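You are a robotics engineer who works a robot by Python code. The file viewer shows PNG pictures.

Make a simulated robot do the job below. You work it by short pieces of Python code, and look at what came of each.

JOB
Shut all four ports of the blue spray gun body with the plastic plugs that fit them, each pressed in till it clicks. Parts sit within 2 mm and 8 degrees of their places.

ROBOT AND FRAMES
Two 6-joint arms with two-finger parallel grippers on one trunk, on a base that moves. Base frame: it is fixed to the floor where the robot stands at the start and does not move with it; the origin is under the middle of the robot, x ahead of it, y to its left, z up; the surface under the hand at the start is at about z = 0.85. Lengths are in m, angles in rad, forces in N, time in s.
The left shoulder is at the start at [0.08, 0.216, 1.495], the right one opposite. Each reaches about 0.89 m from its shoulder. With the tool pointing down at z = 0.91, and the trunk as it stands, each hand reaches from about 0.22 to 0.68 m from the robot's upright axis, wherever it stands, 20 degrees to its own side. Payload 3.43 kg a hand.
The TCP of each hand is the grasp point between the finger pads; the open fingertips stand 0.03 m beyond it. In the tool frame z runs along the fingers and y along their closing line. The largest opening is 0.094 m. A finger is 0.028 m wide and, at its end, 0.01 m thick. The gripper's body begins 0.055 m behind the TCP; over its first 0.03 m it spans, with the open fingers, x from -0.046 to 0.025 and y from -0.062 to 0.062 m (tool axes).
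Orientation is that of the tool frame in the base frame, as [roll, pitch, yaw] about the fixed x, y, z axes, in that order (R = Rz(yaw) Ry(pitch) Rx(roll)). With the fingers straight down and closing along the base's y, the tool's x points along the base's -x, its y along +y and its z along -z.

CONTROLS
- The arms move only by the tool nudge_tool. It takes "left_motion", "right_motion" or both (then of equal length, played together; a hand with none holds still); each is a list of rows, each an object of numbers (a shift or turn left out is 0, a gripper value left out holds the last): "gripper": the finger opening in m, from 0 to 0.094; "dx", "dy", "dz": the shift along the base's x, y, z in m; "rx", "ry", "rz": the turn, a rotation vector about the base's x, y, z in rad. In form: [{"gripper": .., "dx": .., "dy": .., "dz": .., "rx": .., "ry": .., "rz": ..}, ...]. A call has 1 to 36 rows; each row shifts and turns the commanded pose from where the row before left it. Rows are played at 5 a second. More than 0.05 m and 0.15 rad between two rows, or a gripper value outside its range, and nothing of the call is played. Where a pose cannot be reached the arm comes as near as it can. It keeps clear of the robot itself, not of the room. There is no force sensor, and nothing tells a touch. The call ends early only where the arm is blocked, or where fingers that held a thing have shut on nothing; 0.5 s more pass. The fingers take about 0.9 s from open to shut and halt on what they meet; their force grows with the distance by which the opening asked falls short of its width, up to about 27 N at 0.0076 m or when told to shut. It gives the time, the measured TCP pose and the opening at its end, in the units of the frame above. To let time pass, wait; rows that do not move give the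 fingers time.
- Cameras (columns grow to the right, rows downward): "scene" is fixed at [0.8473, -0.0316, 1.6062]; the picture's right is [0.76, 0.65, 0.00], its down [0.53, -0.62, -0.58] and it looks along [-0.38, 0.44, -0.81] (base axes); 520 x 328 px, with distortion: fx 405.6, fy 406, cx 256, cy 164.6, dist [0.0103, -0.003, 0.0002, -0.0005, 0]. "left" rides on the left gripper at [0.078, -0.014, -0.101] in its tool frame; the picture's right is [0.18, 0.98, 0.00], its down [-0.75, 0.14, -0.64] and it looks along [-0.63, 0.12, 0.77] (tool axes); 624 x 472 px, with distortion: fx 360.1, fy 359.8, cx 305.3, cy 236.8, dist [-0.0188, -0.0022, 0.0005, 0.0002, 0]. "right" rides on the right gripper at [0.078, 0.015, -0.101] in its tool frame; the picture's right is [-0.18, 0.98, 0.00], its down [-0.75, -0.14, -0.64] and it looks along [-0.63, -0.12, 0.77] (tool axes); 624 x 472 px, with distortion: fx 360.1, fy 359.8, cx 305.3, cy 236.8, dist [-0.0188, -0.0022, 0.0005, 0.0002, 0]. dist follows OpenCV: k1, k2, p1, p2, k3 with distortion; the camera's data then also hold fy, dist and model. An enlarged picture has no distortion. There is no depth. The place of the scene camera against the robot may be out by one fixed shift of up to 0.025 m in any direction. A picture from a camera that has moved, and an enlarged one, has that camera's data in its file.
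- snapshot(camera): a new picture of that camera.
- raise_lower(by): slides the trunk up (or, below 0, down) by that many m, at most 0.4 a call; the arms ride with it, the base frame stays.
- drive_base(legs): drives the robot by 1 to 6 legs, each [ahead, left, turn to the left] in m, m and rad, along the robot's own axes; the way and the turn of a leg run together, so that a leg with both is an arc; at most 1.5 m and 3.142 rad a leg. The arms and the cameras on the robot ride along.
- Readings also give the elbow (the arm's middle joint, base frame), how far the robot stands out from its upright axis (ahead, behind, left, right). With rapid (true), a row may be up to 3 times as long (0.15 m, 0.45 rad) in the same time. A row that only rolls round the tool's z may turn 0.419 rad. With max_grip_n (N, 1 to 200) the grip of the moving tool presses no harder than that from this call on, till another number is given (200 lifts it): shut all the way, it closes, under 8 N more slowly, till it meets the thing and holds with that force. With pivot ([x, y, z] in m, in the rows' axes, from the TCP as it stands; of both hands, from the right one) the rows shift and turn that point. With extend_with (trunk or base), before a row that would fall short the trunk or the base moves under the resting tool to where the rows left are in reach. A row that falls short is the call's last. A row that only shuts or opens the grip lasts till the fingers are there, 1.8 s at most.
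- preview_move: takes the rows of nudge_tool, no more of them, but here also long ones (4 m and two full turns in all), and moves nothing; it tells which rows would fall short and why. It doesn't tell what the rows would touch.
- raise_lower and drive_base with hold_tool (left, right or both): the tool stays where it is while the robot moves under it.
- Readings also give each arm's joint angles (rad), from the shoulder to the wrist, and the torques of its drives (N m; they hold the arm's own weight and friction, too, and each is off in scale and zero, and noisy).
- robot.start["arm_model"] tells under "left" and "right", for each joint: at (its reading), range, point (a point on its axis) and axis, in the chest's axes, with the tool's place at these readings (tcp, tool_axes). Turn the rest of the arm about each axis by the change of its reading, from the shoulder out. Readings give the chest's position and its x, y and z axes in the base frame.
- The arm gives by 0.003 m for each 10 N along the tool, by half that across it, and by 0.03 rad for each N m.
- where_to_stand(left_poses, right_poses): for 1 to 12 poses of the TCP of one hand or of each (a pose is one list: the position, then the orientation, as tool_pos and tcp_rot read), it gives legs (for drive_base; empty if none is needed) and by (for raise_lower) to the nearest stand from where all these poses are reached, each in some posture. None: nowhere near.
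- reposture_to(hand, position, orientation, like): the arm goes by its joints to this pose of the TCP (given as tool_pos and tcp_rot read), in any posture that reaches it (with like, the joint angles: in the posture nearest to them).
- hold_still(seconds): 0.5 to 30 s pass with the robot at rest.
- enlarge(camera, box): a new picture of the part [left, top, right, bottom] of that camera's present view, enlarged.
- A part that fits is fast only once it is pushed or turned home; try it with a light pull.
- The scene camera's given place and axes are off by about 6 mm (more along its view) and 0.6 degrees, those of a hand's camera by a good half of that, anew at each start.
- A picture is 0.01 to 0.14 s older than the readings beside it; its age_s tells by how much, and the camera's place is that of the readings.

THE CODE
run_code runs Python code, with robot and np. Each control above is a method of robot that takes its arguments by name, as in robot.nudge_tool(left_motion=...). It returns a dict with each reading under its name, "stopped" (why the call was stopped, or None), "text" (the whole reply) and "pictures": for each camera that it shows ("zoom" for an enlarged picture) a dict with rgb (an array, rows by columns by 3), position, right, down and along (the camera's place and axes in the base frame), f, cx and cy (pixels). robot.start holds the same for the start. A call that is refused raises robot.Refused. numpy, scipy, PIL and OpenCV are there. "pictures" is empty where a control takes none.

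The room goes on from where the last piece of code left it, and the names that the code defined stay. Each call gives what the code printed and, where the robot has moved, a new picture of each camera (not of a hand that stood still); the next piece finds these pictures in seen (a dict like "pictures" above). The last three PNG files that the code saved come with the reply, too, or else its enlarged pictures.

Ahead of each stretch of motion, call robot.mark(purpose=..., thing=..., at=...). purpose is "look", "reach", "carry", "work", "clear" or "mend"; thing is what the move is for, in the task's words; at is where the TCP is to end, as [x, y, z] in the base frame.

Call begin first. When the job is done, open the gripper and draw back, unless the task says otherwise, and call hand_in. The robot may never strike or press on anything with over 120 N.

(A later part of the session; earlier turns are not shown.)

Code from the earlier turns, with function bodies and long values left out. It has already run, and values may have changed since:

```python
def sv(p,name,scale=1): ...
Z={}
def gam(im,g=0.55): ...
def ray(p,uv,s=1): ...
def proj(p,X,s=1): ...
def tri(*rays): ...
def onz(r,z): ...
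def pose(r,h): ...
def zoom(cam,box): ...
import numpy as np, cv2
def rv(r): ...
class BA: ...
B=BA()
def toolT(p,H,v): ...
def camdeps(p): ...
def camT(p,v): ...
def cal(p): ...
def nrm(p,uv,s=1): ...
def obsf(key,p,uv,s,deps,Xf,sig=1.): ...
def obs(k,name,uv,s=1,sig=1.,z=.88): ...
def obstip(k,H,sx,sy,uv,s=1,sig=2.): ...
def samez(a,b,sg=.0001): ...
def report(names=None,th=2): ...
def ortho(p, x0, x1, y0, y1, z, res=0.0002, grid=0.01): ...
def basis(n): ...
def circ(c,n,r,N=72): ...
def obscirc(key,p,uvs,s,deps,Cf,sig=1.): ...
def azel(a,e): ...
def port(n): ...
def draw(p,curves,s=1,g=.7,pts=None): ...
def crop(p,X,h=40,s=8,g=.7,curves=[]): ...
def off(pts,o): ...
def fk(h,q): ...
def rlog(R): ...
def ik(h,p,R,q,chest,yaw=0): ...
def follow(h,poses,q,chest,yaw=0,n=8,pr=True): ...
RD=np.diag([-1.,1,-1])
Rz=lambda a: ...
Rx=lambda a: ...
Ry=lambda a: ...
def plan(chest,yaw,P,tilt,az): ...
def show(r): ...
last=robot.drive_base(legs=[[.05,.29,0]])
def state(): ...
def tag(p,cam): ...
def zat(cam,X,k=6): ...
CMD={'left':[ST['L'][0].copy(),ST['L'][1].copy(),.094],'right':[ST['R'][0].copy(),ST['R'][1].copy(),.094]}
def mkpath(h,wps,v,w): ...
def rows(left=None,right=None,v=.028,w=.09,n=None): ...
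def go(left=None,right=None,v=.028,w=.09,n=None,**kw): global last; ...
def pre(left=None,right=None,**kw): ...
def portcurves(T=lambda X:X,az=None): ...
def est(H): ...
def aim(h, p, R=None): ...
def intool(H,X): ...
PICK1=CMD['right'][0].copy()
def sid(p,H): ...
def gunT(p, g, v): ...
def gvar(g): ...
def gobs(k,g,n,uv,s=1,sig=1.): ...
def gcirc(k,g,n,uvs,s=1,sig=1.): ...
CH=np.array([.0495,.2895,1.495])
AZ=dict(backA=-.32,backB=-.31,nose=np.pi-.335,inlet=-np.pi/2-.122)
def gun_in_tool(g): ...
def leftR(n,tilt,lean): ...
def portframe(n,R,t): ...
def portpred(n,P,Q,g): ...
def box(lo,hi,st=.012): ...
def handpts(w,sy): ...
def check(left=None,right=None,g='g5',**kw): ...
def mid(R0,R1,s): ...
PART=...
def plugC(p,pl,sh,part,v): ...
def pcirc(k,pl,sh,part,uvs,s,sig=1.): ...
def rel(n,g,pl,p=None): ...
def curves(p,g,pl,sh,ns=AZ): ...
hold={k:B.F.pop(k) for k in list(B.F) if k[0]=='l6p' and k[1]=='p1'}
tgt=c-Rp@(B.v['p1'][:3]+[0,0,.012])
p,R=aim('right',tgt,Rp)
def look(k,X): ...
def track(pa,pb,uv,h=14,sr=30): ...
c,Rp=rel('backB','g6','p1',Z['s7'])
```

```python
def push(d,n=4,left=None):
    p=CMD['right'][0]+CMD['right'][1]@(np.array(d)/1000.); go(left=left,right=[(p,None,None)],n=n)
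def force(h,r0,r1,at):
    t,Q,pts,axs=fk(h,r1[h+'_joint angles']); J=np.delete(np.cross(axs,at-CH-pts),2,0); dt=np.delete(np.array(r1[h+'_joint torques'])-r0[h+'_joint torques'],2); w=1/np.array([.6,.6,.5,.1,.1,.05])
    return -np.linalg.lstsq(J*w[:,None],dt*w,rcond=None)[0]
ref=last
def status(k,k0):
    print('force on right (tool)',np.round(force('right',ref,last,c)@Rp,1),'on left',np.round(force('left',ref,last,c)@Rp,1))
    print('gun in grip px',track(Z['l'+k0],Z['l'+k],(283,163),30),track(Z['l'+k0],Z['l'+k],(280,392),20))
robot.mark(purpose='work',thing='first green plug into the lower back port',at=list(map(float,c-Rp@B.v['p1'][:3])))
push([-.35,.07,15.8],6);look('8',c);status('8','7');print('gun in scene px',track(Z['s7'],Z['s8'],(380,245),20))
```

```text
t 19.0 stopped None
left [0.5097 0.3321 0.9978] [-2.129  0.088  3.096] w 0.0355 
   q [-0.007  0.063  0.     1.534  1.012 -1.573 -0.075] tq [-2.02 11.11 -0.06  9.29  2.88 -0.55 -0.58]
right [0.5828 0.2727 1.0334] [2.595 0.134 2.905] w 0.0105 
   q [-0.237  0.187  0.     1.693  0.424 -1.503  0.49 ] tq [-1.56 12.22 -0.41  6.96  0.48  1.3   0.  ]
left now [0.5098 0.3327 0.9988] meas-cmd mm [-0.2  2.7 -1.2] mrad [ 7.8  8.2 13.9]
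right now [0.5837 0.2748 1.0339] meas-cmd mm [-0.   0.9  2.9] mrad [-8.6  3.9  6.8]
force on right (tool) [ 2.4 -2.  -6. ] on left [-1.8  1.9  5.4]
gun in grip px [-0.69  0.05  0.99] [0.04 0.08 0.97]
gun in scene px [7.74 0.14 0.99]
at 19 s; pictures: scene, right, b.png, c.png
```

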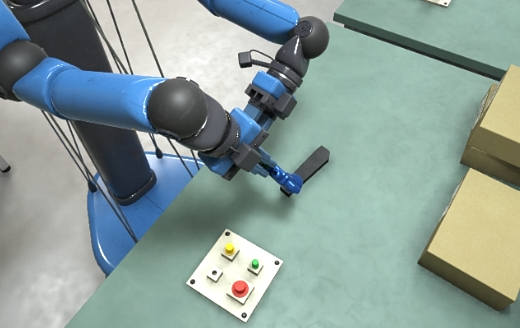

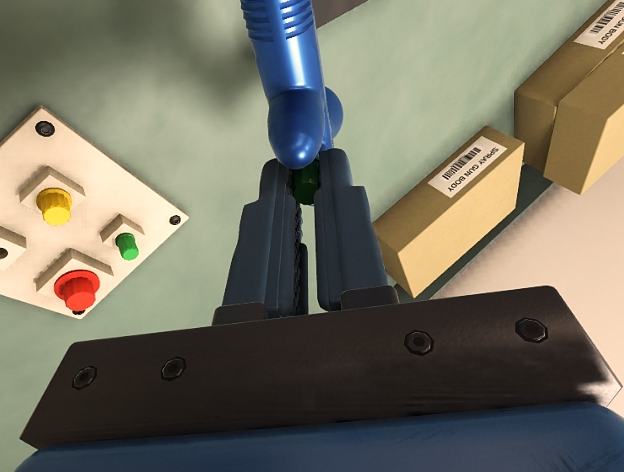

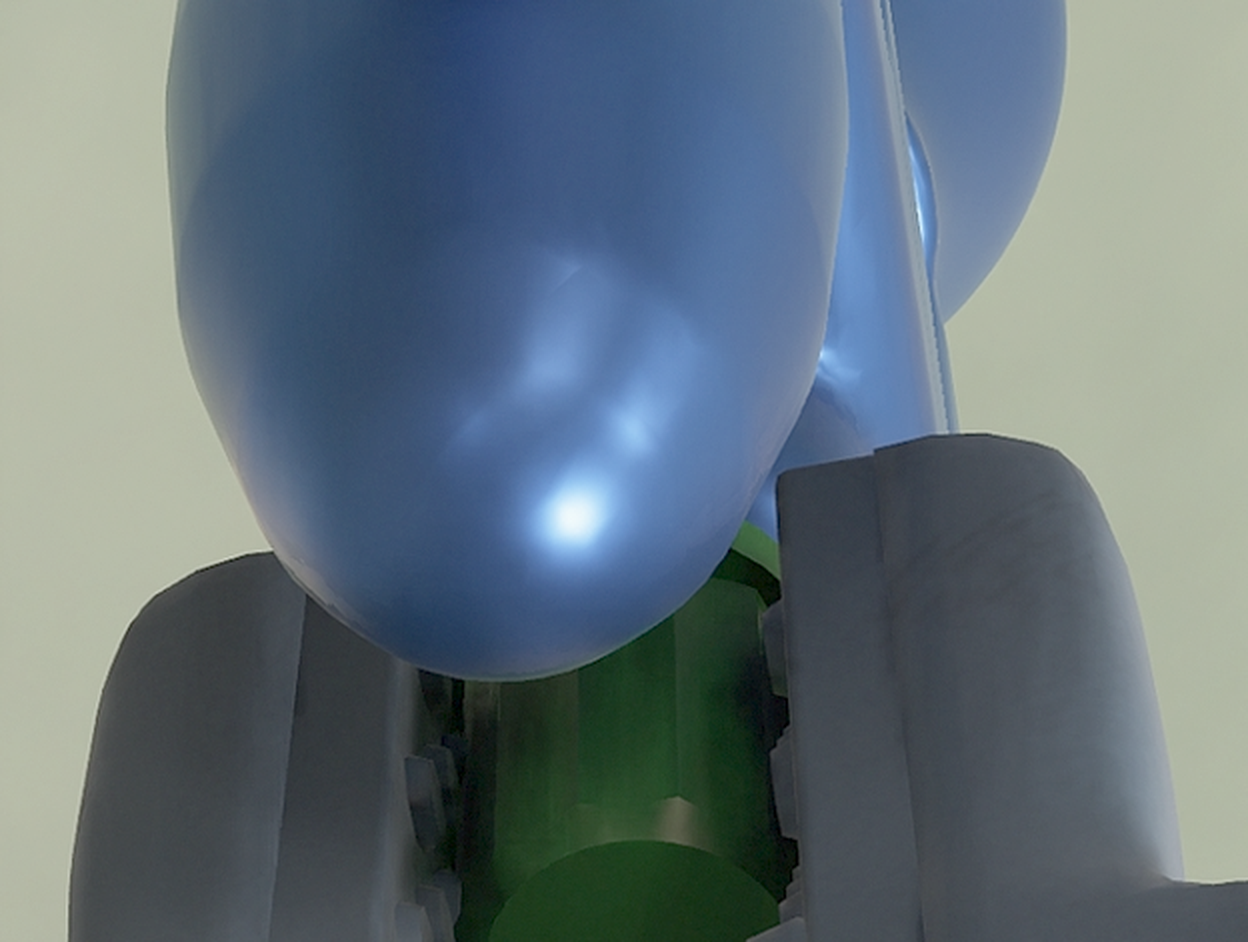

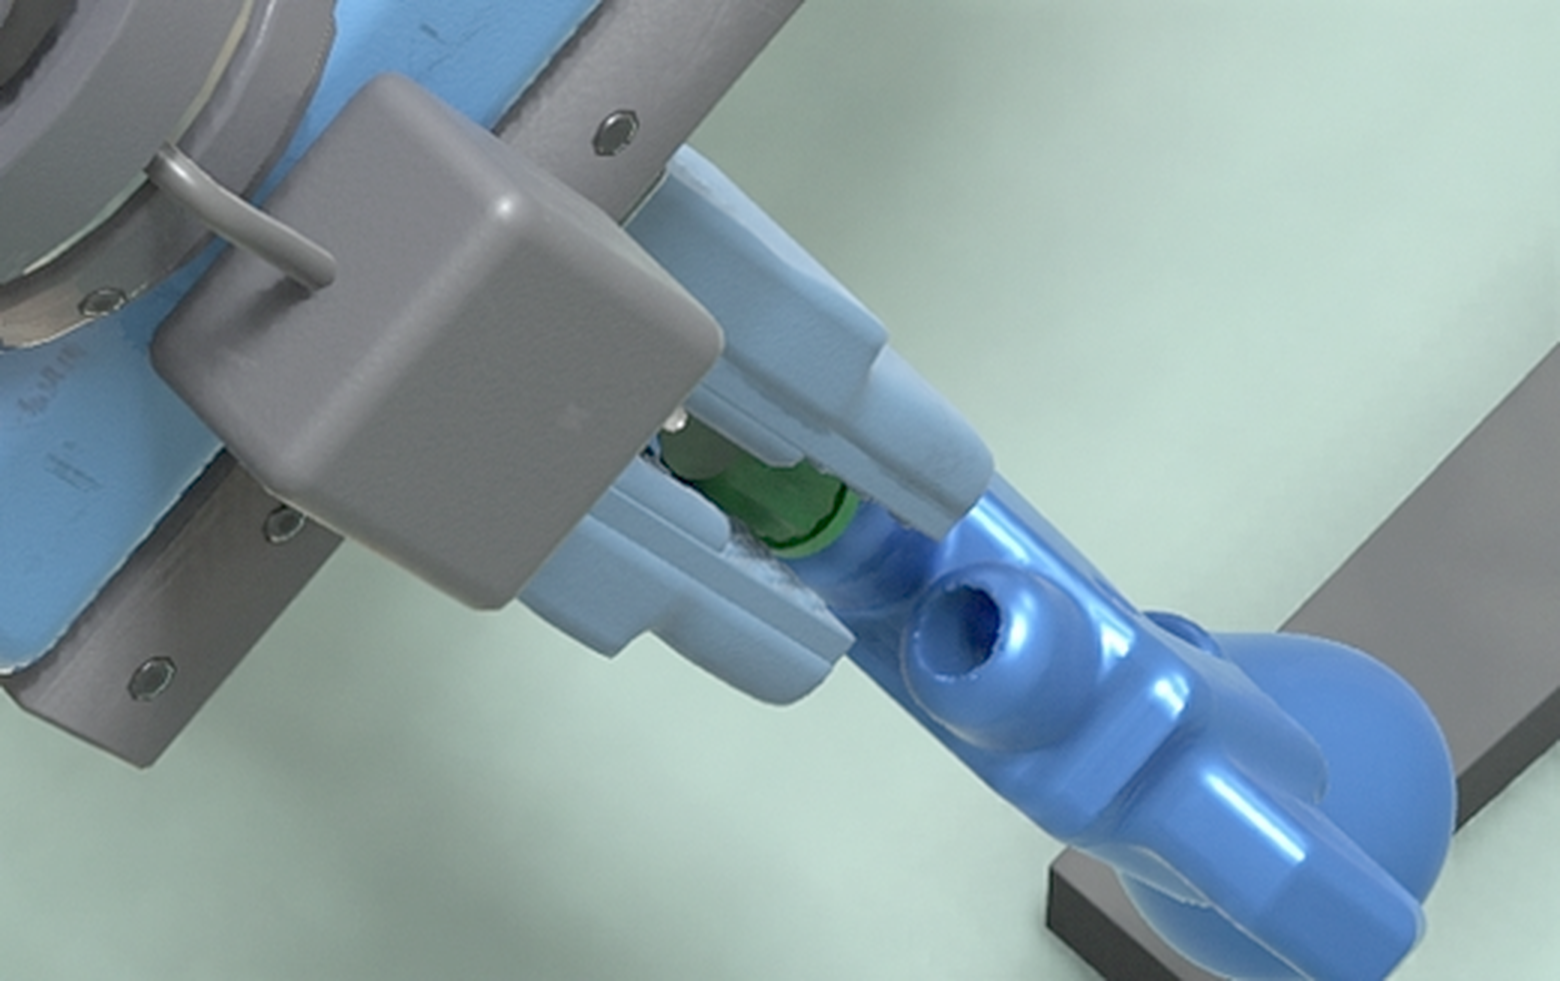

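```python
def gap(k,k0,gap0,uvtip,uvgun,h=14):
    a=track(Z['s'+k0],Z['s'+k],uvtip,h,70);b=track(Z['s'+k0],Z['s'+k],uvgun,18,45); q=cal(Z['s'+k0]); u0=proj(q,c)[0]
    A=np.c_[proj(q,c+Rp[:,2]*.001)[0]-u0,proj(q,c+Rp[:,1]*.001)[0]-u0]; x=np.linalg.solve(A,a[:2]-b[:2]); print('plug px',a,'gun px',b,'px/mm',A[:,0],'gap mm %.2f lateral %.2f'%(gap0-x[0],x[1]))
gap('8','7',11.81,(712/3,462/3),(935/3,627/3),12)
gcirc('s8','g8','backA',off([(892,635),(900,608),(920,587),(945,580),(968,592),(977,619),(969,648),(949,668),(924,674),(901,662)],track(Z['s7'],Z['s8'],(935/3,627/3),18)[:2]*3),3,.7)
obstip('s8','R',-1,1,(941,541),3,1);obstip('s8','R',-1,-1,(854,641),3,1);pcirc('s8','p1','green','ft',[(770,548),(796,546),(822,529),(840,505),(847,487)],3,.8)
B.add('g8',['g8','g6'],lambda v:(v['g8']-v['g6'])/[.0001,.0001,.0001,.003,.003,.003]);B.solve(4);rel('backB','g8','p1',Z['s8']);
```

```text
plug px [27.36 15.    0.86] gun px [7.84 1.08 0.95] px/mm [1.6557 1.066 ] gap mm -0.43 lateral -0.34
port - plug seat, right tool mm [0.1  0.02 0.73] rot [-0.019  0.006  0.006]
at 19 s; pictures: none, as the robot has not moved
```

```python
push([0.3,0,4],3);look('9',c);status('9','7');gap('9','8',.7,(795/3,506/3),(958/3,630/3),12)
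print('hook in right cam',track(Z['r8'],Z['r9'],(412,180),25))
```

```text
t 20.0 stopped None
left [0.5096 0.3323 0.9971] [-2.135  0.082  3.102] w 0.0357 
   q [-0.007  0.061  0.     1.536  1.009 -1.567 -0.065] tq [-3.34 11.62  0.09 10.65  3.64 -1.04 -0.81]
right [0.585  0.2744 1.0303] [2.594 0.133 2.905] w 0.0105 
   q [-0.239  0.188  0.     1.681  0.426 -1.496  0.489] tq [-1.46 11.37 -0.45  6.59  0.14  1.68  0.  ]
left now [0.5108 0.333  0.9983] meas-cmd mm [ 0.8  3.  -1.7] mrad [ 8.3 14.  20.5]
right now [0.5841 0.2768 1.0302] meas-cmd mm [-0.3  1.   2.5] mrad [-5.8  6.2  6.9]
force on right (tool) [ 4.3 -1.5 -9.7] on left [-3.2  1.8  8.8]
gun in grip px [-1.37  1.    0.99] [1.89 0.75 0.89]
plug px [5.02 2.86 0.83] gun px [5.34 1.99 0.98] px/mm [1.6561 1.0647] gap mm 0.53 lateral -0.27
hook in right cam [ 0.8  -2.84  0.94]
at 20 s; pictures: scene, b.png, c.png
```

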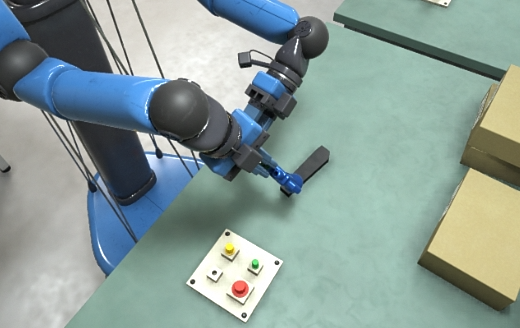

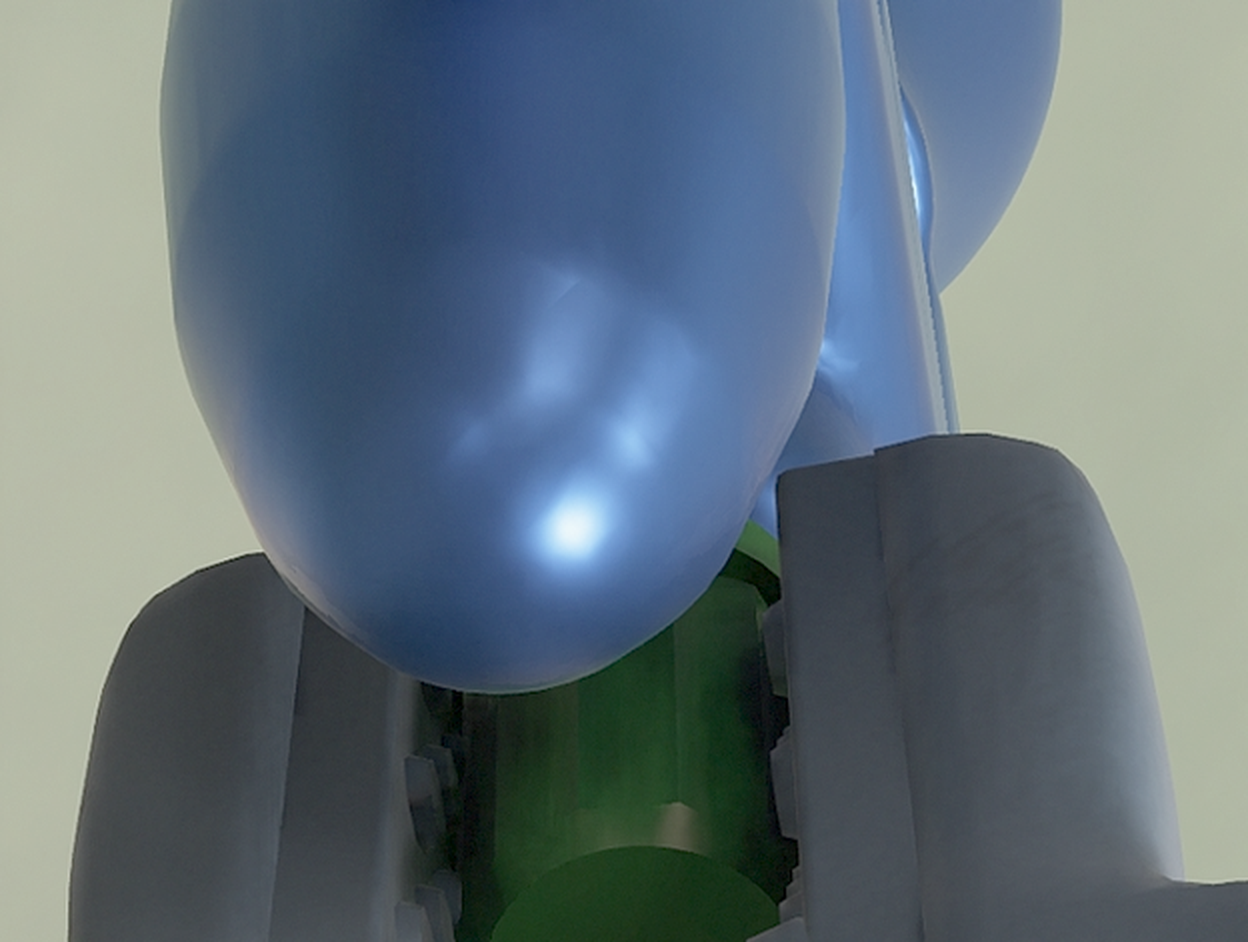

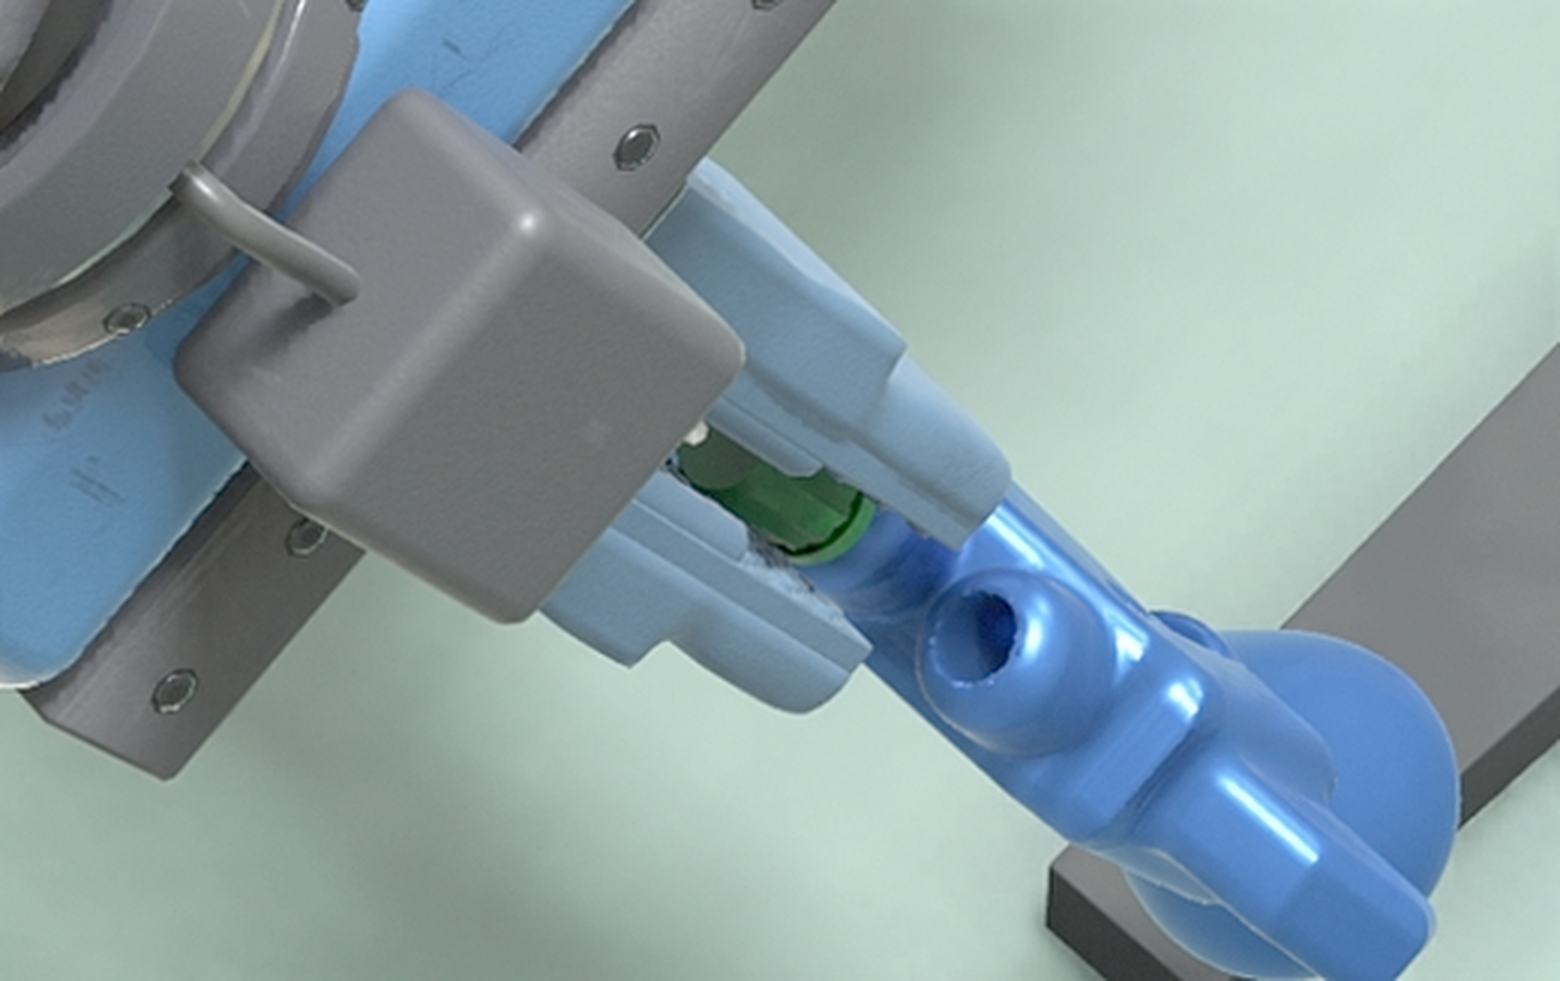

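```python
push([-0.3,0,-10.5],4);look('10',c);status('10','7');gap('10','8',.7,(795/3,506/3),(958/3,630/3),12)
print('gun in scene px vs free',track(Z['s7'],Z['s10'],(935/3,627/3),18))
```

```text
t 21.0 stopped None
left [0.51   0.3312 1.001 ] [-2.118  0.107  3.084] w 0.0358 
   q [-0.007  0.063  0.     1.534  1.026 -1.574 -0.096] tq [ 0.5  10.87  0.12  7.03  1.13 -0.01 -0.02]
right [0.583  0.2709 1.0363] [2.592 0.136 2.901] w 0.0105 
   q [-0.232  0.182  0.     1.709  0.426 -1.511  0.492] tq [ 0.04 12.26 -0.44  9.27  0.36  0.84 -0.02]
left now [0.5101 0.3306 1.0021] meas-cmd mm [0.1 0.6 2.1] mrad [-7.6 -6.6 -0. ]
right now [0.5834 0.2721 1.0365] meas-cmd mm [ 1.2  1.4 -0. ] mrad [-4.8 -0.   3.3]
force on right (tool) [ 1.  -0.5  2.7] on left [-1.2  1.  -2. ]
gun in grip px [-1.09  1.02  1.  ] [-0.2   0.33  0.88]
plug px [-7.16 -3.95  0.9 ] gun px [-7.91 -3.51  0.97] px/mm [1.6561 1.0647] gap mm 0.56 lateral 0.23
gun in scene px vs free [-0.13 -2.39  0.93]
at 21 s; pictures: scene, right, left, b.png, c.png
```

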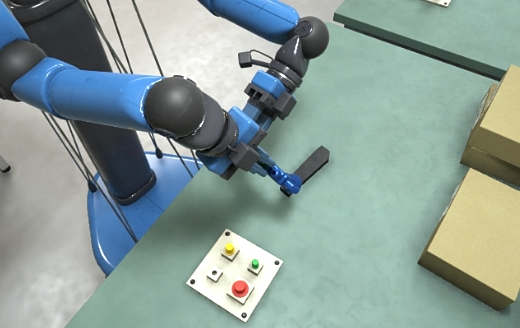

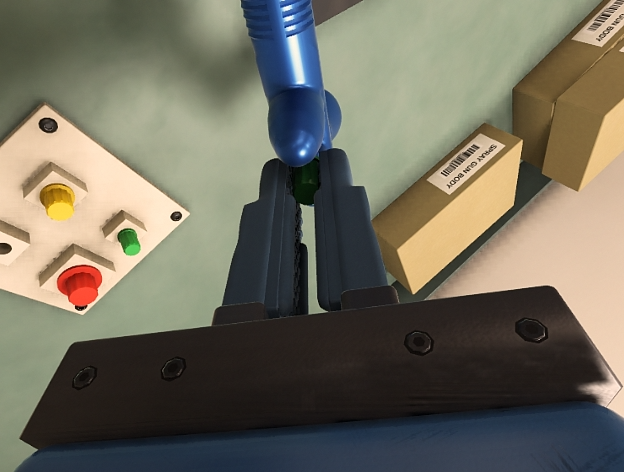

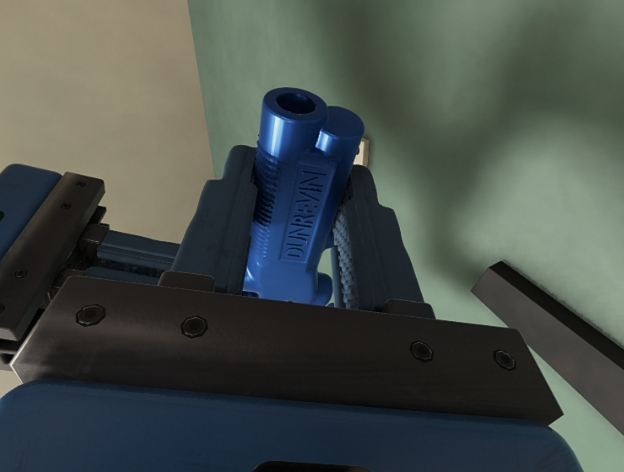

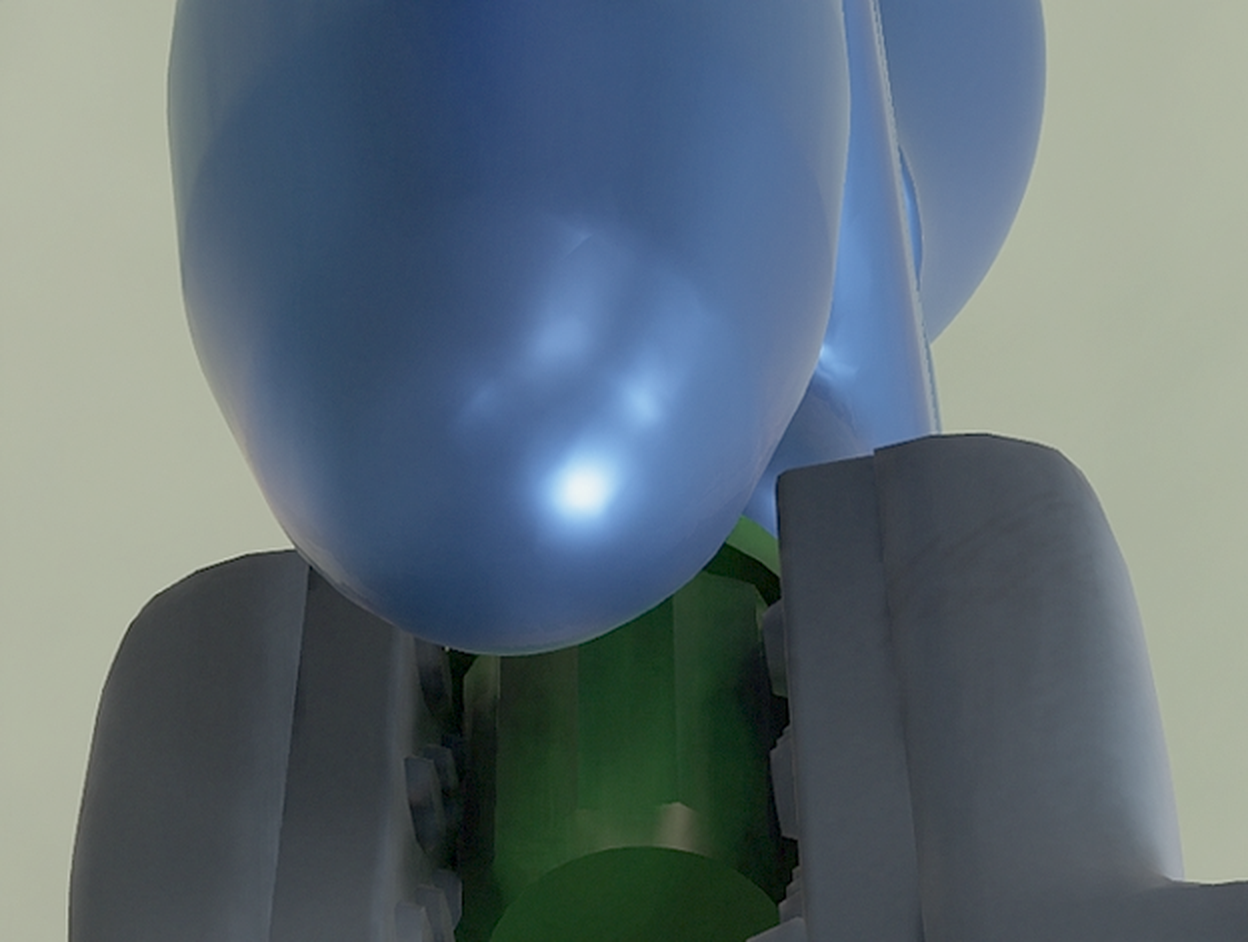

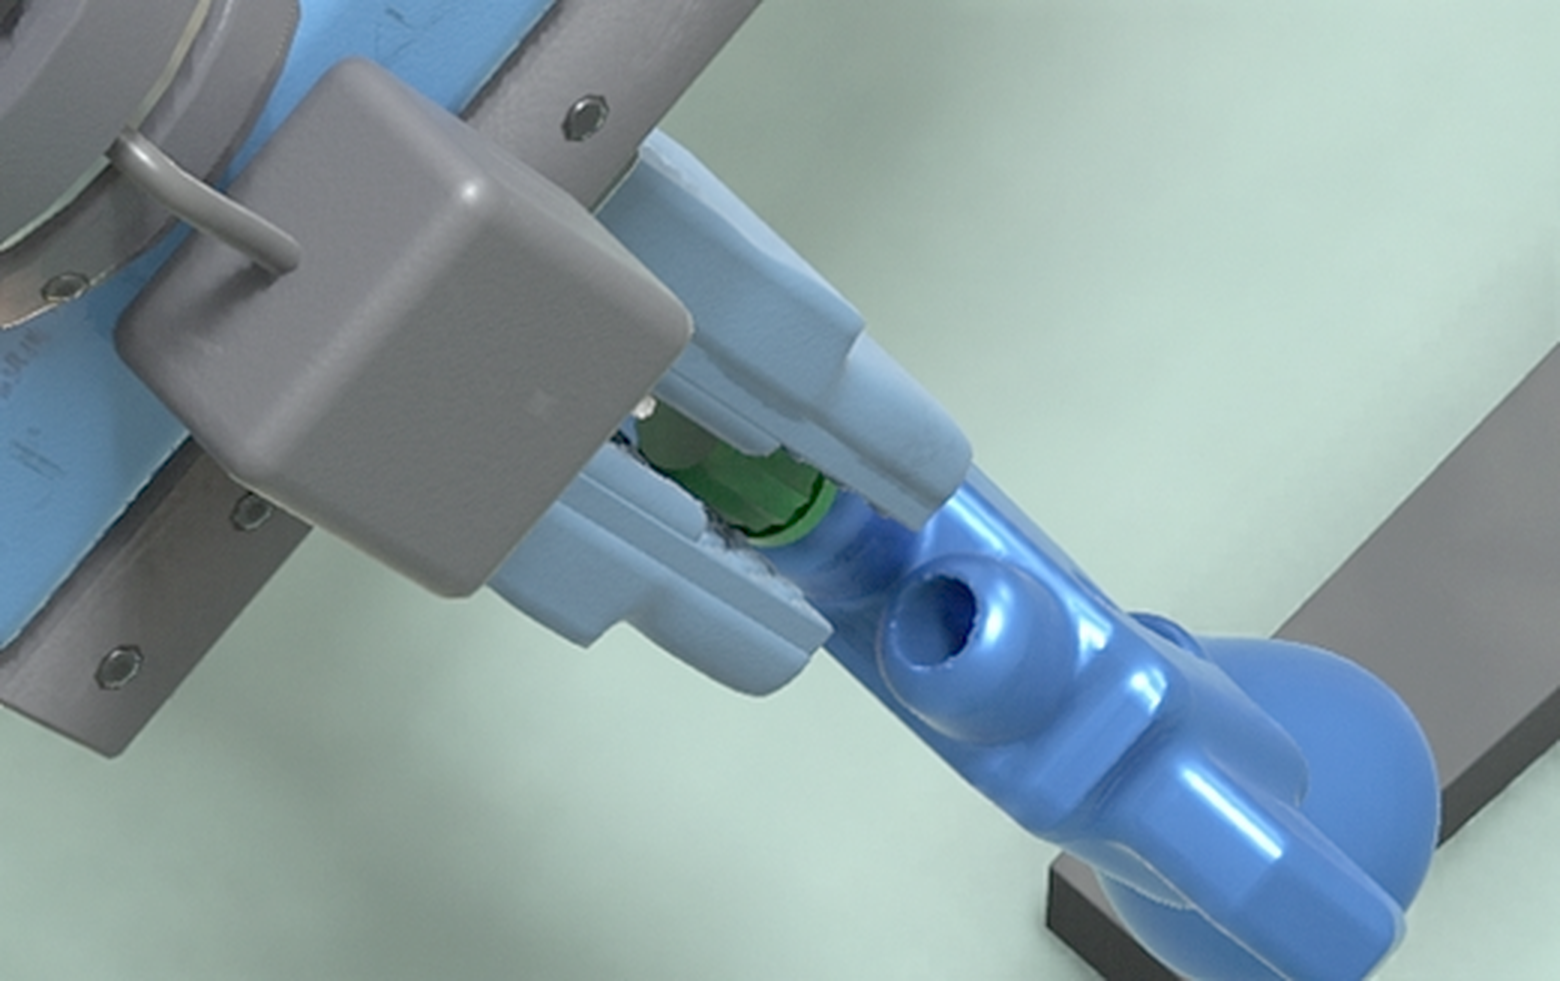

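```python
push([0.3,-.3,-2],2);look('11',c);status('11','7');gap('11','8',.7,(795/3,506/3),(958/3,630/3),12)
print('gun in scene px vs free',track(Z['s7'],Z['s11'],(935/3,627/3),18))
import os
os.remove('b.png')
```

```text
t 21.8 stopped None
left [0.51   0.3309 1.0011] [-2.119  0.108  3.08 ] w 0.0358 
   q [-0.007  0.063  0.     1.532  1.026 -1.574 -0.098] tq [1.23 9.61 0.06 6.7  0.65 0.05 0.11]
right [0.5835 0.2698 1.0362] [2.592 0.137 2.9  ] w 0.0105 
   q [-0.23   0.18   0.     1.712  0.426 -1.513  0.492] tq [-0.31 12.57 -0.35 10.21  0.24  0.82  0.02]
left now [0.5101 0.3304 1.0022] meas-cmd mm [0.1 0.4 2.2] mrad [-8.5 -8.2 -1.5]
right now [0.5834 0.2722 1.0372] meas-cmd mm [ 1.9  2.6 -0.8] mrad [-5.6 -1.6  2.2]
force on right (tool) [ 1.1 -0.2  4.6] on left [-2.   0.2 -4. ]
gun in grip px [-1.17  1.3   0.99] [-0.38  0.27  0.92]
plug px [-9.64 -2.81  0.89] gun px [-10.35  -2.5    0.97] px/mm [1.6561 1.0647] gap mm 0.53 lateral 0.19
gun in scene px vs free [-2.58 -1.26  0.93]
at 22 s; pictures: scene, c.png
```

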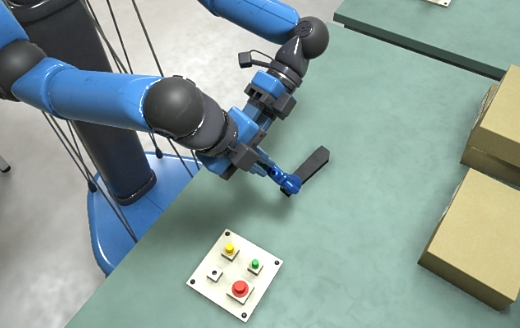

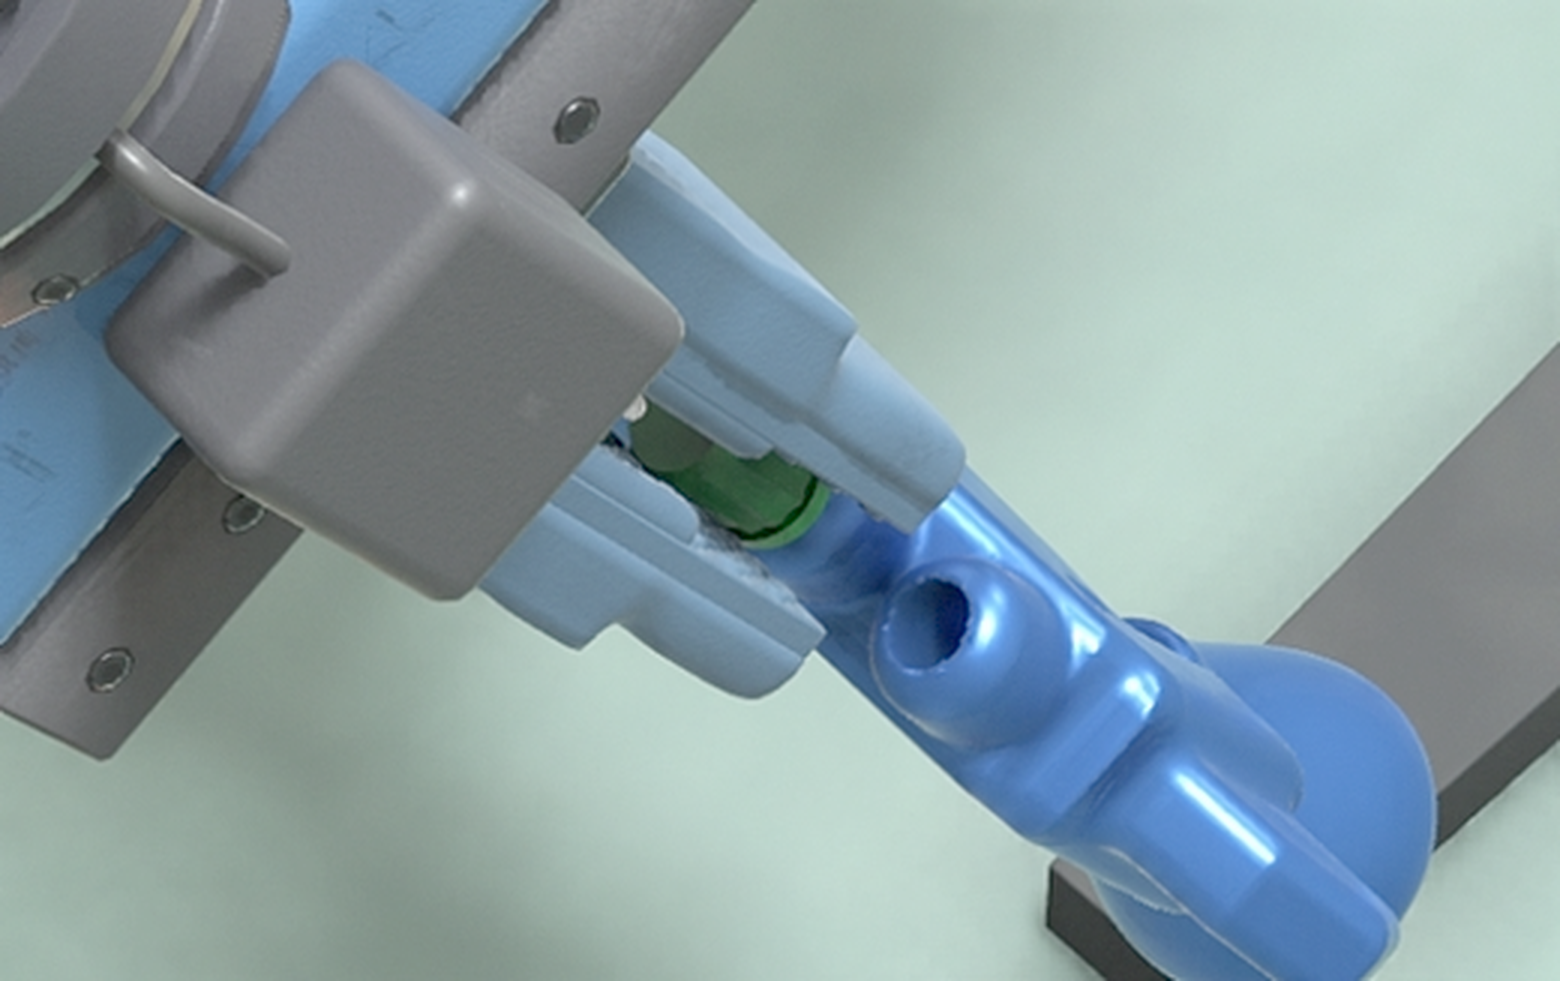

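```python
def pick(n,dx=0): return PICK1+np.r_[(B.v[n]-B.v['G1top'])[:2],0]+[dx,0,0]
R0=CMD['right'][1];p0=CMD['right'][0];pk=pick('G2top')
Rw=[(p0-R0[:,2]*.04,R0,None),([.615,.198,1.045],mid(R0,RD,.55),None),(pk+[0,0,.05],RD,None),(pk,RD,None)]
check(None,Rw,'g6')
```

```text
gun z, L z, R z, hand-hand, hand-gun, margins
[[0.911 0.958 1.005 0.052 0.004 0.424 0.469]
 [0.911 0.958 1.024 0.055 0.01  0.424 0.402]
 [0.911 0.958 1.03  0.063 0.021 0.424 0.337]
 [0.911 0.958 1.025 0.075 0.025 0.424 0.266]
 [0.911 0.958 1.013 0.095 0.042 0.424 0.232]
 [0.911 0.958 0.995 0.117 0.054 0.424 0.251]
 [0.911 0.958 0.962 0.108 0.065 0.424 0.349]
 [0.911 0.958 0.929 0.093 0.05  0.424 0.462]
 [0.911 0.958 0.901 0.086 0.045 0.424 0.564]
 [0.911 0.958 0.882 0.086 0.045 0.424 0.647]
 [0.911 0.958 0.875 0.085 0.045 0.424 0.665]]
{'left': array([-0.  ,  0.07,  0.  ,  1.53,  1.02, -1.58, -0.09]), 'right': array([-0.19,  0.63,  0.  ,  0.7 , -0.  , -1.33,  0.19])}
every row is in reach
at 22 s; pictures: scene
```

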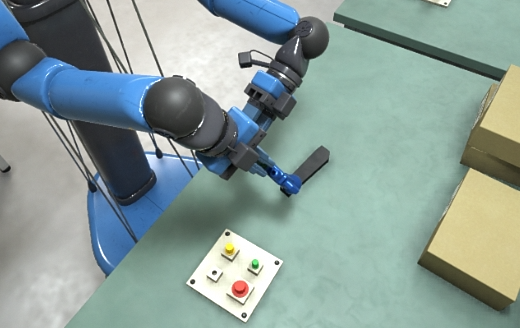

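```python
robot.mark(purpose='clear',thing='first green plug',at=list(map(float,Rw[0][0])))
go(right=[(None,None,.028)],n=1)
robot.mark(purpose='reach',thing='second green plug',at=list(map(float,pk)))
go(right=Rw,n=16)
Z['r12']=zoom('right',[218,107,396,242]);Z['s12']=zat('scene',c,6);Z['l12']=zoom('left',[170,0,460,300])
sv(gam(Z['r12']['rgb'],.7),'a.png',1.5);sv(gam(Z['s12']['rgb'],.6),'b.png',3);sv(gam(Z['l12']['rgb'],.55)[100:450,170:420],'c.png',3)
```

```text
t 22.5 stopped None
left [0.5095 0.3309 0.9988] [-2.126  0.099  3.084] w 0.0358 
   q [-0.009  0.063  0.     1.532  1.019 -1.576 -0.087] tq [-0.2  12.16  0.13  8.47  1.8   0.24 -0.17]
right [0.5831 0.2695 1.0399] [2.592 0.137 2.899] w 0.0276 
   q [-0.229  0.18   0.     1.717  0.424 -1.517  0.494] tq [-0.74 11.65 -0.31  7.72  0.37  0.36 -0.01]
left now [0.5101 0.33   0.9998] meas-cmd mm [ 0.1 -0.  -0.2] mrad [ 1.3 -0.9  0.2]
right now [0.582  0.2705 1.0394] meas-cmd mm [0.5 1.  1.4] mrad [-4.8  0.1  0.1]
t 26.2 stopped None
left [0.5097 0.3308 0.9992] [-2.123  0.101  3.082] w 0.0358 
   q [-0.009  0.063  0.     1.534  1.021 -1.576 -0.089] tq [ 0.25 11.56  0.12  8.2   1.73  0.25 -0.17]
right [0.6605 0.178  0.9052] [ 3.14  -0.001  3.138] w 0.0276 
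   q [-0.187  0.616  0.     0.719  0.    -1.335  0.192] tq [-0.85 16.88 -0.33  7.65  0.   -0.17  0.03]
left now [0.5095 0.3308 1.0007] meas-cmd mm [-0.5  0.8  0.7] mrad [-2.6 -2.7  1.1]
right now [0.6607 0.1795 0.9055] meas-cmd mm [0.4 1.7 0.6] mrad [-0.7  3.7 -3.3]
at 26 s; pictures: scene, right, a.png, b.png, c.png
```

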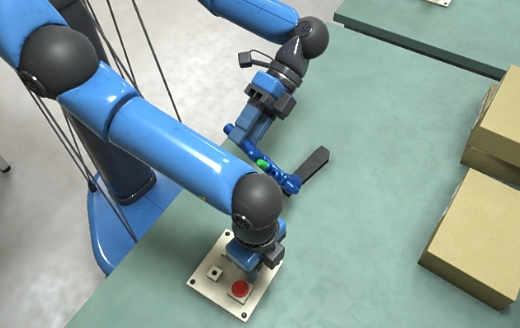

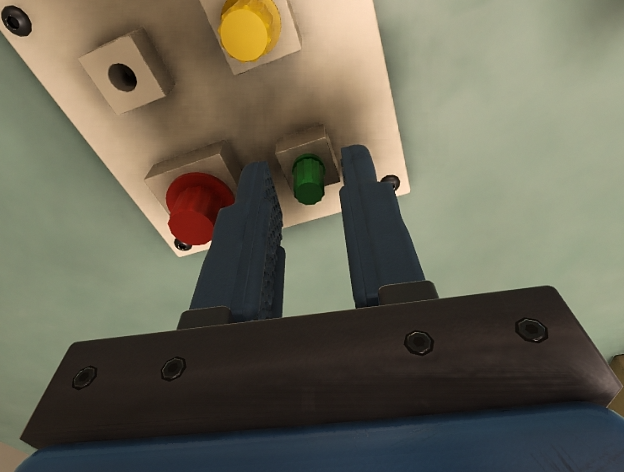

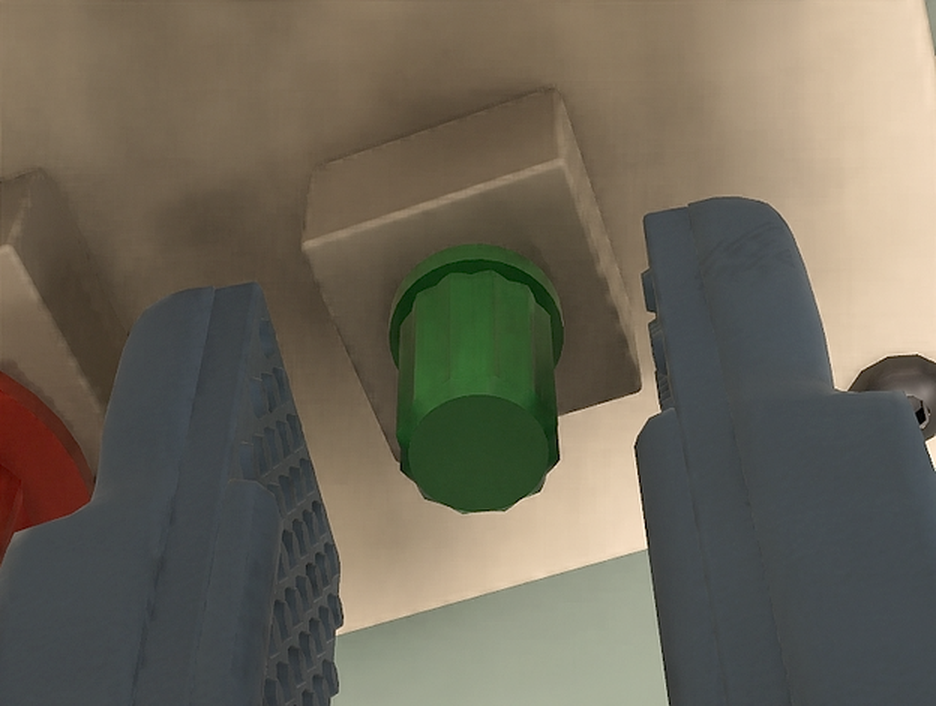

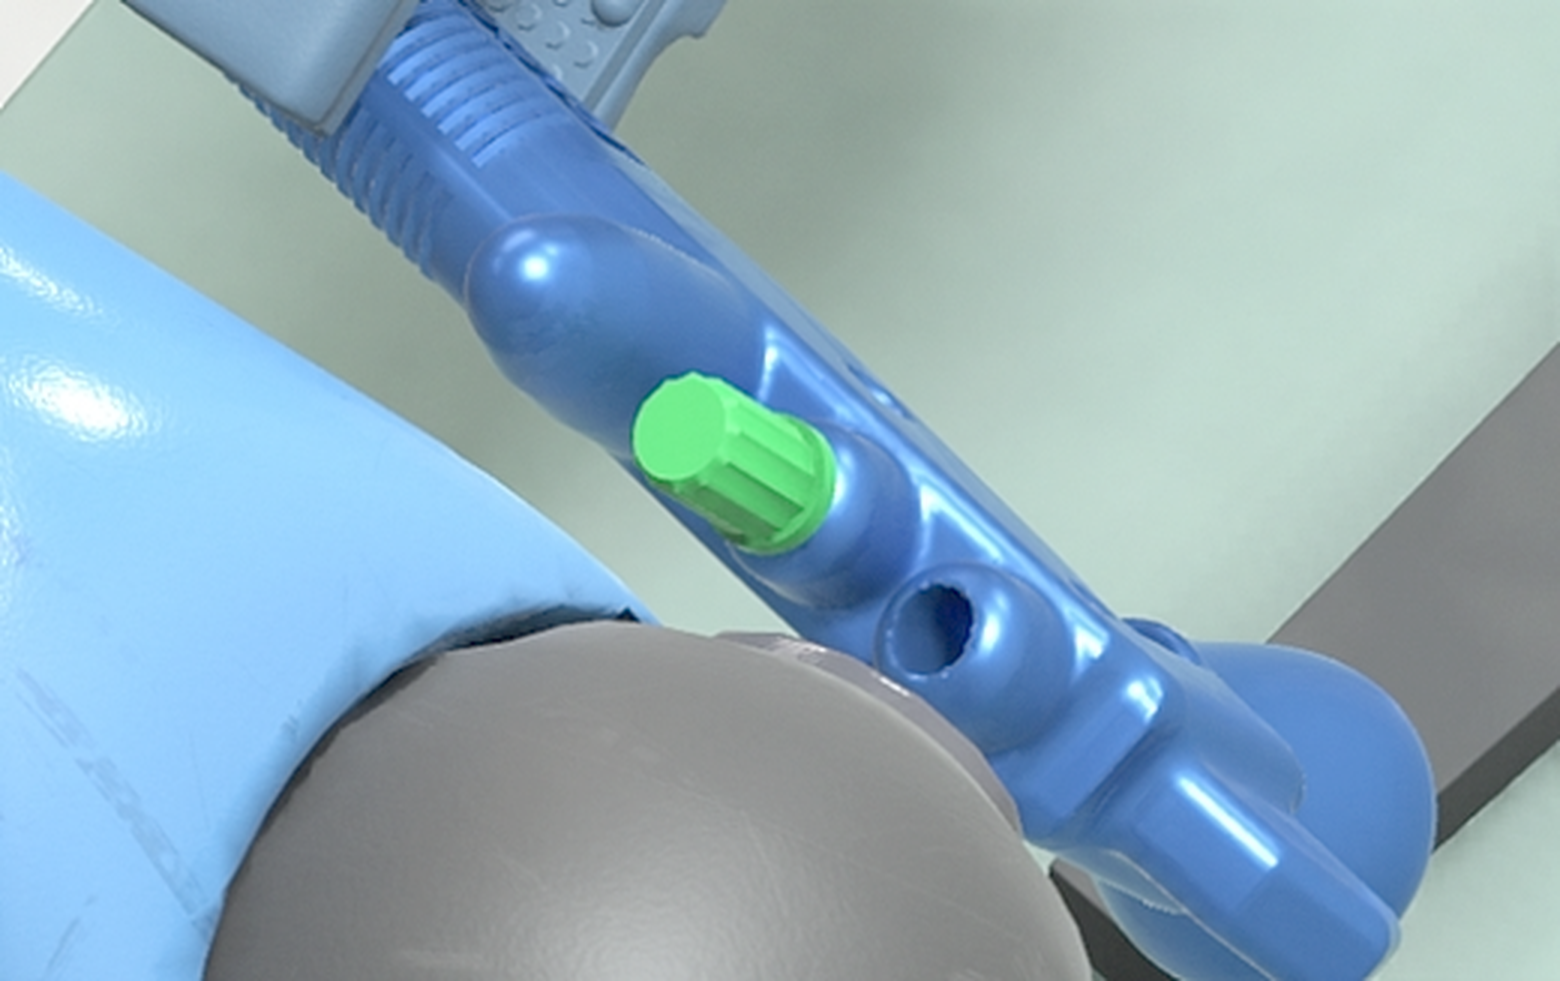

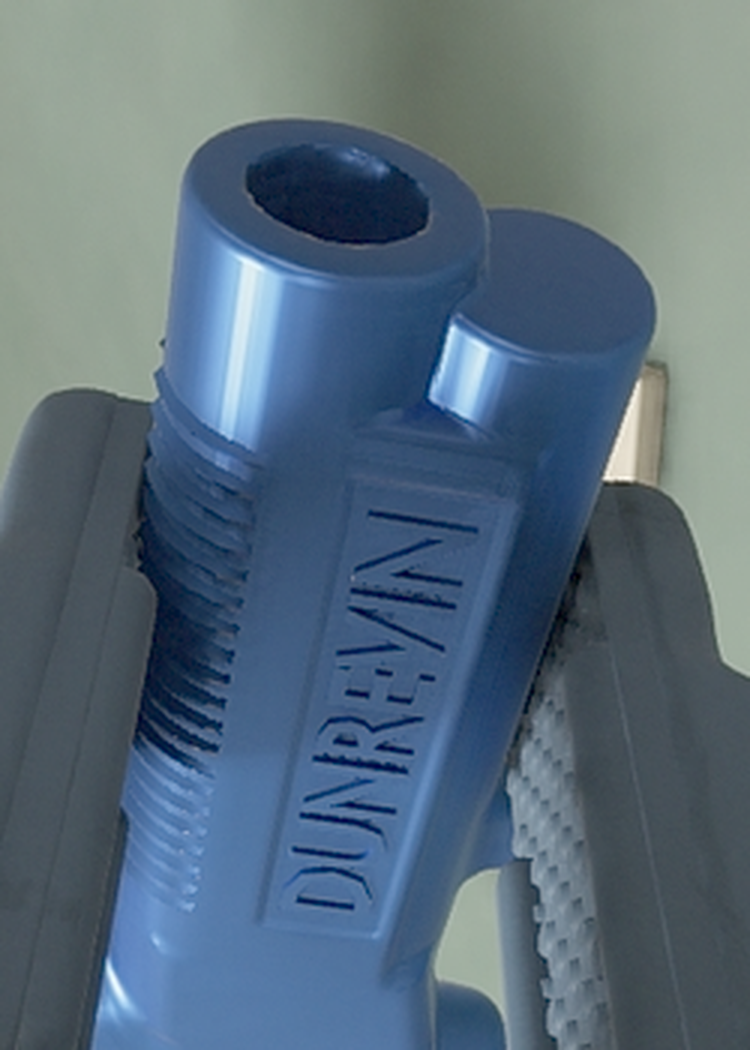

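```python
def near(g,g0,st=.0003,sr=.02): gvar(g); B.v[g]=B.v[g0].copy(); B.add(g,[g,g0],lambda v:(v[g]-v[g0])/np.r_[[st]*3,[sr]*3])
near('g12','g6')
d=track(Z['l6'],Z['l12'],(283,163),30)[:2]*2; gcirc('l12','g12','inlet',off([(504,318),(515,301),(548,292),(590,301),(617,319),(627,338),(613,355),(580,360),(542,352),(513,335)],d),2,.8)
gobs('l12','g12','Dc',np.array((574,809))+track(Z['l6'],Z['l12'],(280,392),20)[:2]*2,2,1.5)
gcirc('s12','g12','backA',off([(892,635),(900,608),(920,587),(945,580),(968,592),(977,619),(969,648),(949,668),(924,674),(901,662)],track(Z['s7'],Z['s12'],(935/3,627/3),16)[:2]*3),3,.7)
def seatC(p,g,n,sh,part,v):
    R,t=gunT(p,g,v); e=v['seat_'+n]; ax=azel(e[1],e[2]); d,r=PART[part](v[sh]); return R@(v[n][:3]+ax*(e[0]-d))+t,R@ax,r
def scirc(k,g,n,sh,part,uvs,s,sig=1.):
    p=Z[k]; B.var('seat_'+n,[0,AZ[n],0],[.003,.1,.05]); obscirc((k,'seat',n,part),p,uvs,s,[n,g,sh,'seat_'+n,sid(p,'L')],lambda v:seatC(p,g,n,sh,part,v),sig)
scirc('s12','g12','backB','green','top',[(635,440),(645,405),(668,383),(700,379),(720,398),(724,428),(712,460),(688,480),(660,481),(641,465)],3,.8)
scirc('s12','g12','backB','green','fb',[(742,549),(770,555),(800,543),(824,516),(836,480),(831,448),(812,425)],3,.8)
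obs('r12','G2top',(478,453),1.5,1);obs('r12','g2b1',(302,245),1.5,1.5);obs('r12','g2b2',(562,160),1.5,1.5)
B.solve(5);report(['g12','seat_backB','backB'],2.5);print(intool('R',B.v['G2top']))
```

```text
g12 [-0.0005 -0.0012  0.0013  0.0038  0.1444  0.0115] sd mm [ 0.4  0.4  0.6 18.   6.1  4.9]
seat_backB [ 0.0008 -0.1899 -0.0026] sd mm [ 0.4 14.4 19.9]
backB [ 0.6247  0.4502  0.8753 -0.2159  0.0071  0.0047] sd mm [ 0.4  0.5  0.7 19.1  9.1  0. ]
[0.0052 0.0005 0.0139]
at 26 s; pictures: none, as the robot has not moved
```

```python
def az(k,a,b,s,o=(0,0)):
    q=cal(Z[k]); d=onz(ray(q,np.add(a,o),s),.875)-onz(ray(q,np.add(b,o),s),.875); d*=np.sign(d[0]); return round(float(np.arctan2(d[1],d[0])),3)
print('A',az('l2b',(310,932),(470,980),5,(550,650)),az('gA',(560,15),(625,85),8,(1424,1288)),az('r1g',(657,585),(643,622),2),az('r1g',(750,550),(712,622),2))
print('B',az('l2b',(240,541),(420,582),5,(550,650)),az('gA',(300,280),(395,375),8,(1424,1288)),az('r1g',(447,643),(436,685),2),az('r1g',(535,607),(508,685),2))
go(right=[(CMD['right'][0]+[0,.0005,0],None,0.)],n=1)
print(last['right_gripper_width'])
sv(np.hstack([ortho(Z[k],.60,.635,.435,.49,.8753,.0001) for k in ('l2b','gA','r1g')]),'a.png')
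```

```text
A -0.338 -0.303 -0.216 -0.356
B -0.232 -0.253 -0.138 -0.208
t 26.9 stopped None
left [0.5097 0.3307 0.9992] [-2.123  0.101  3.082] w 0.0358 
   q [-0.009  0.063  0.     1.534  1.021 -1.576 -0.089] tq [ 0.2  11.5   0.11  8.26  1.7   0.24 -0.16]
right [0.6607 0.1782 0.9055] [-3.133  0.004  3.138] w 0.0109 
   q [-0.19   0.613  0.     0.728 -0.009 -1.337  0.197] tq [-0.58 16.87 -0.28  7.11  0.   -0.12 -0.01]
left now [0.5095 0.3308 1.0008] meas-cmd mm [-0.5  0.8  0.8] mrad [-2.6 -2.8  1.1]
right now [0.6613 0.1789 0.9047] meas-cmd mm [ 1.   0.7 -0.3] mrad [-7.6 -2.1 -3.1]
0.0109
at 27 s; pictures: scene, right, a.png
```

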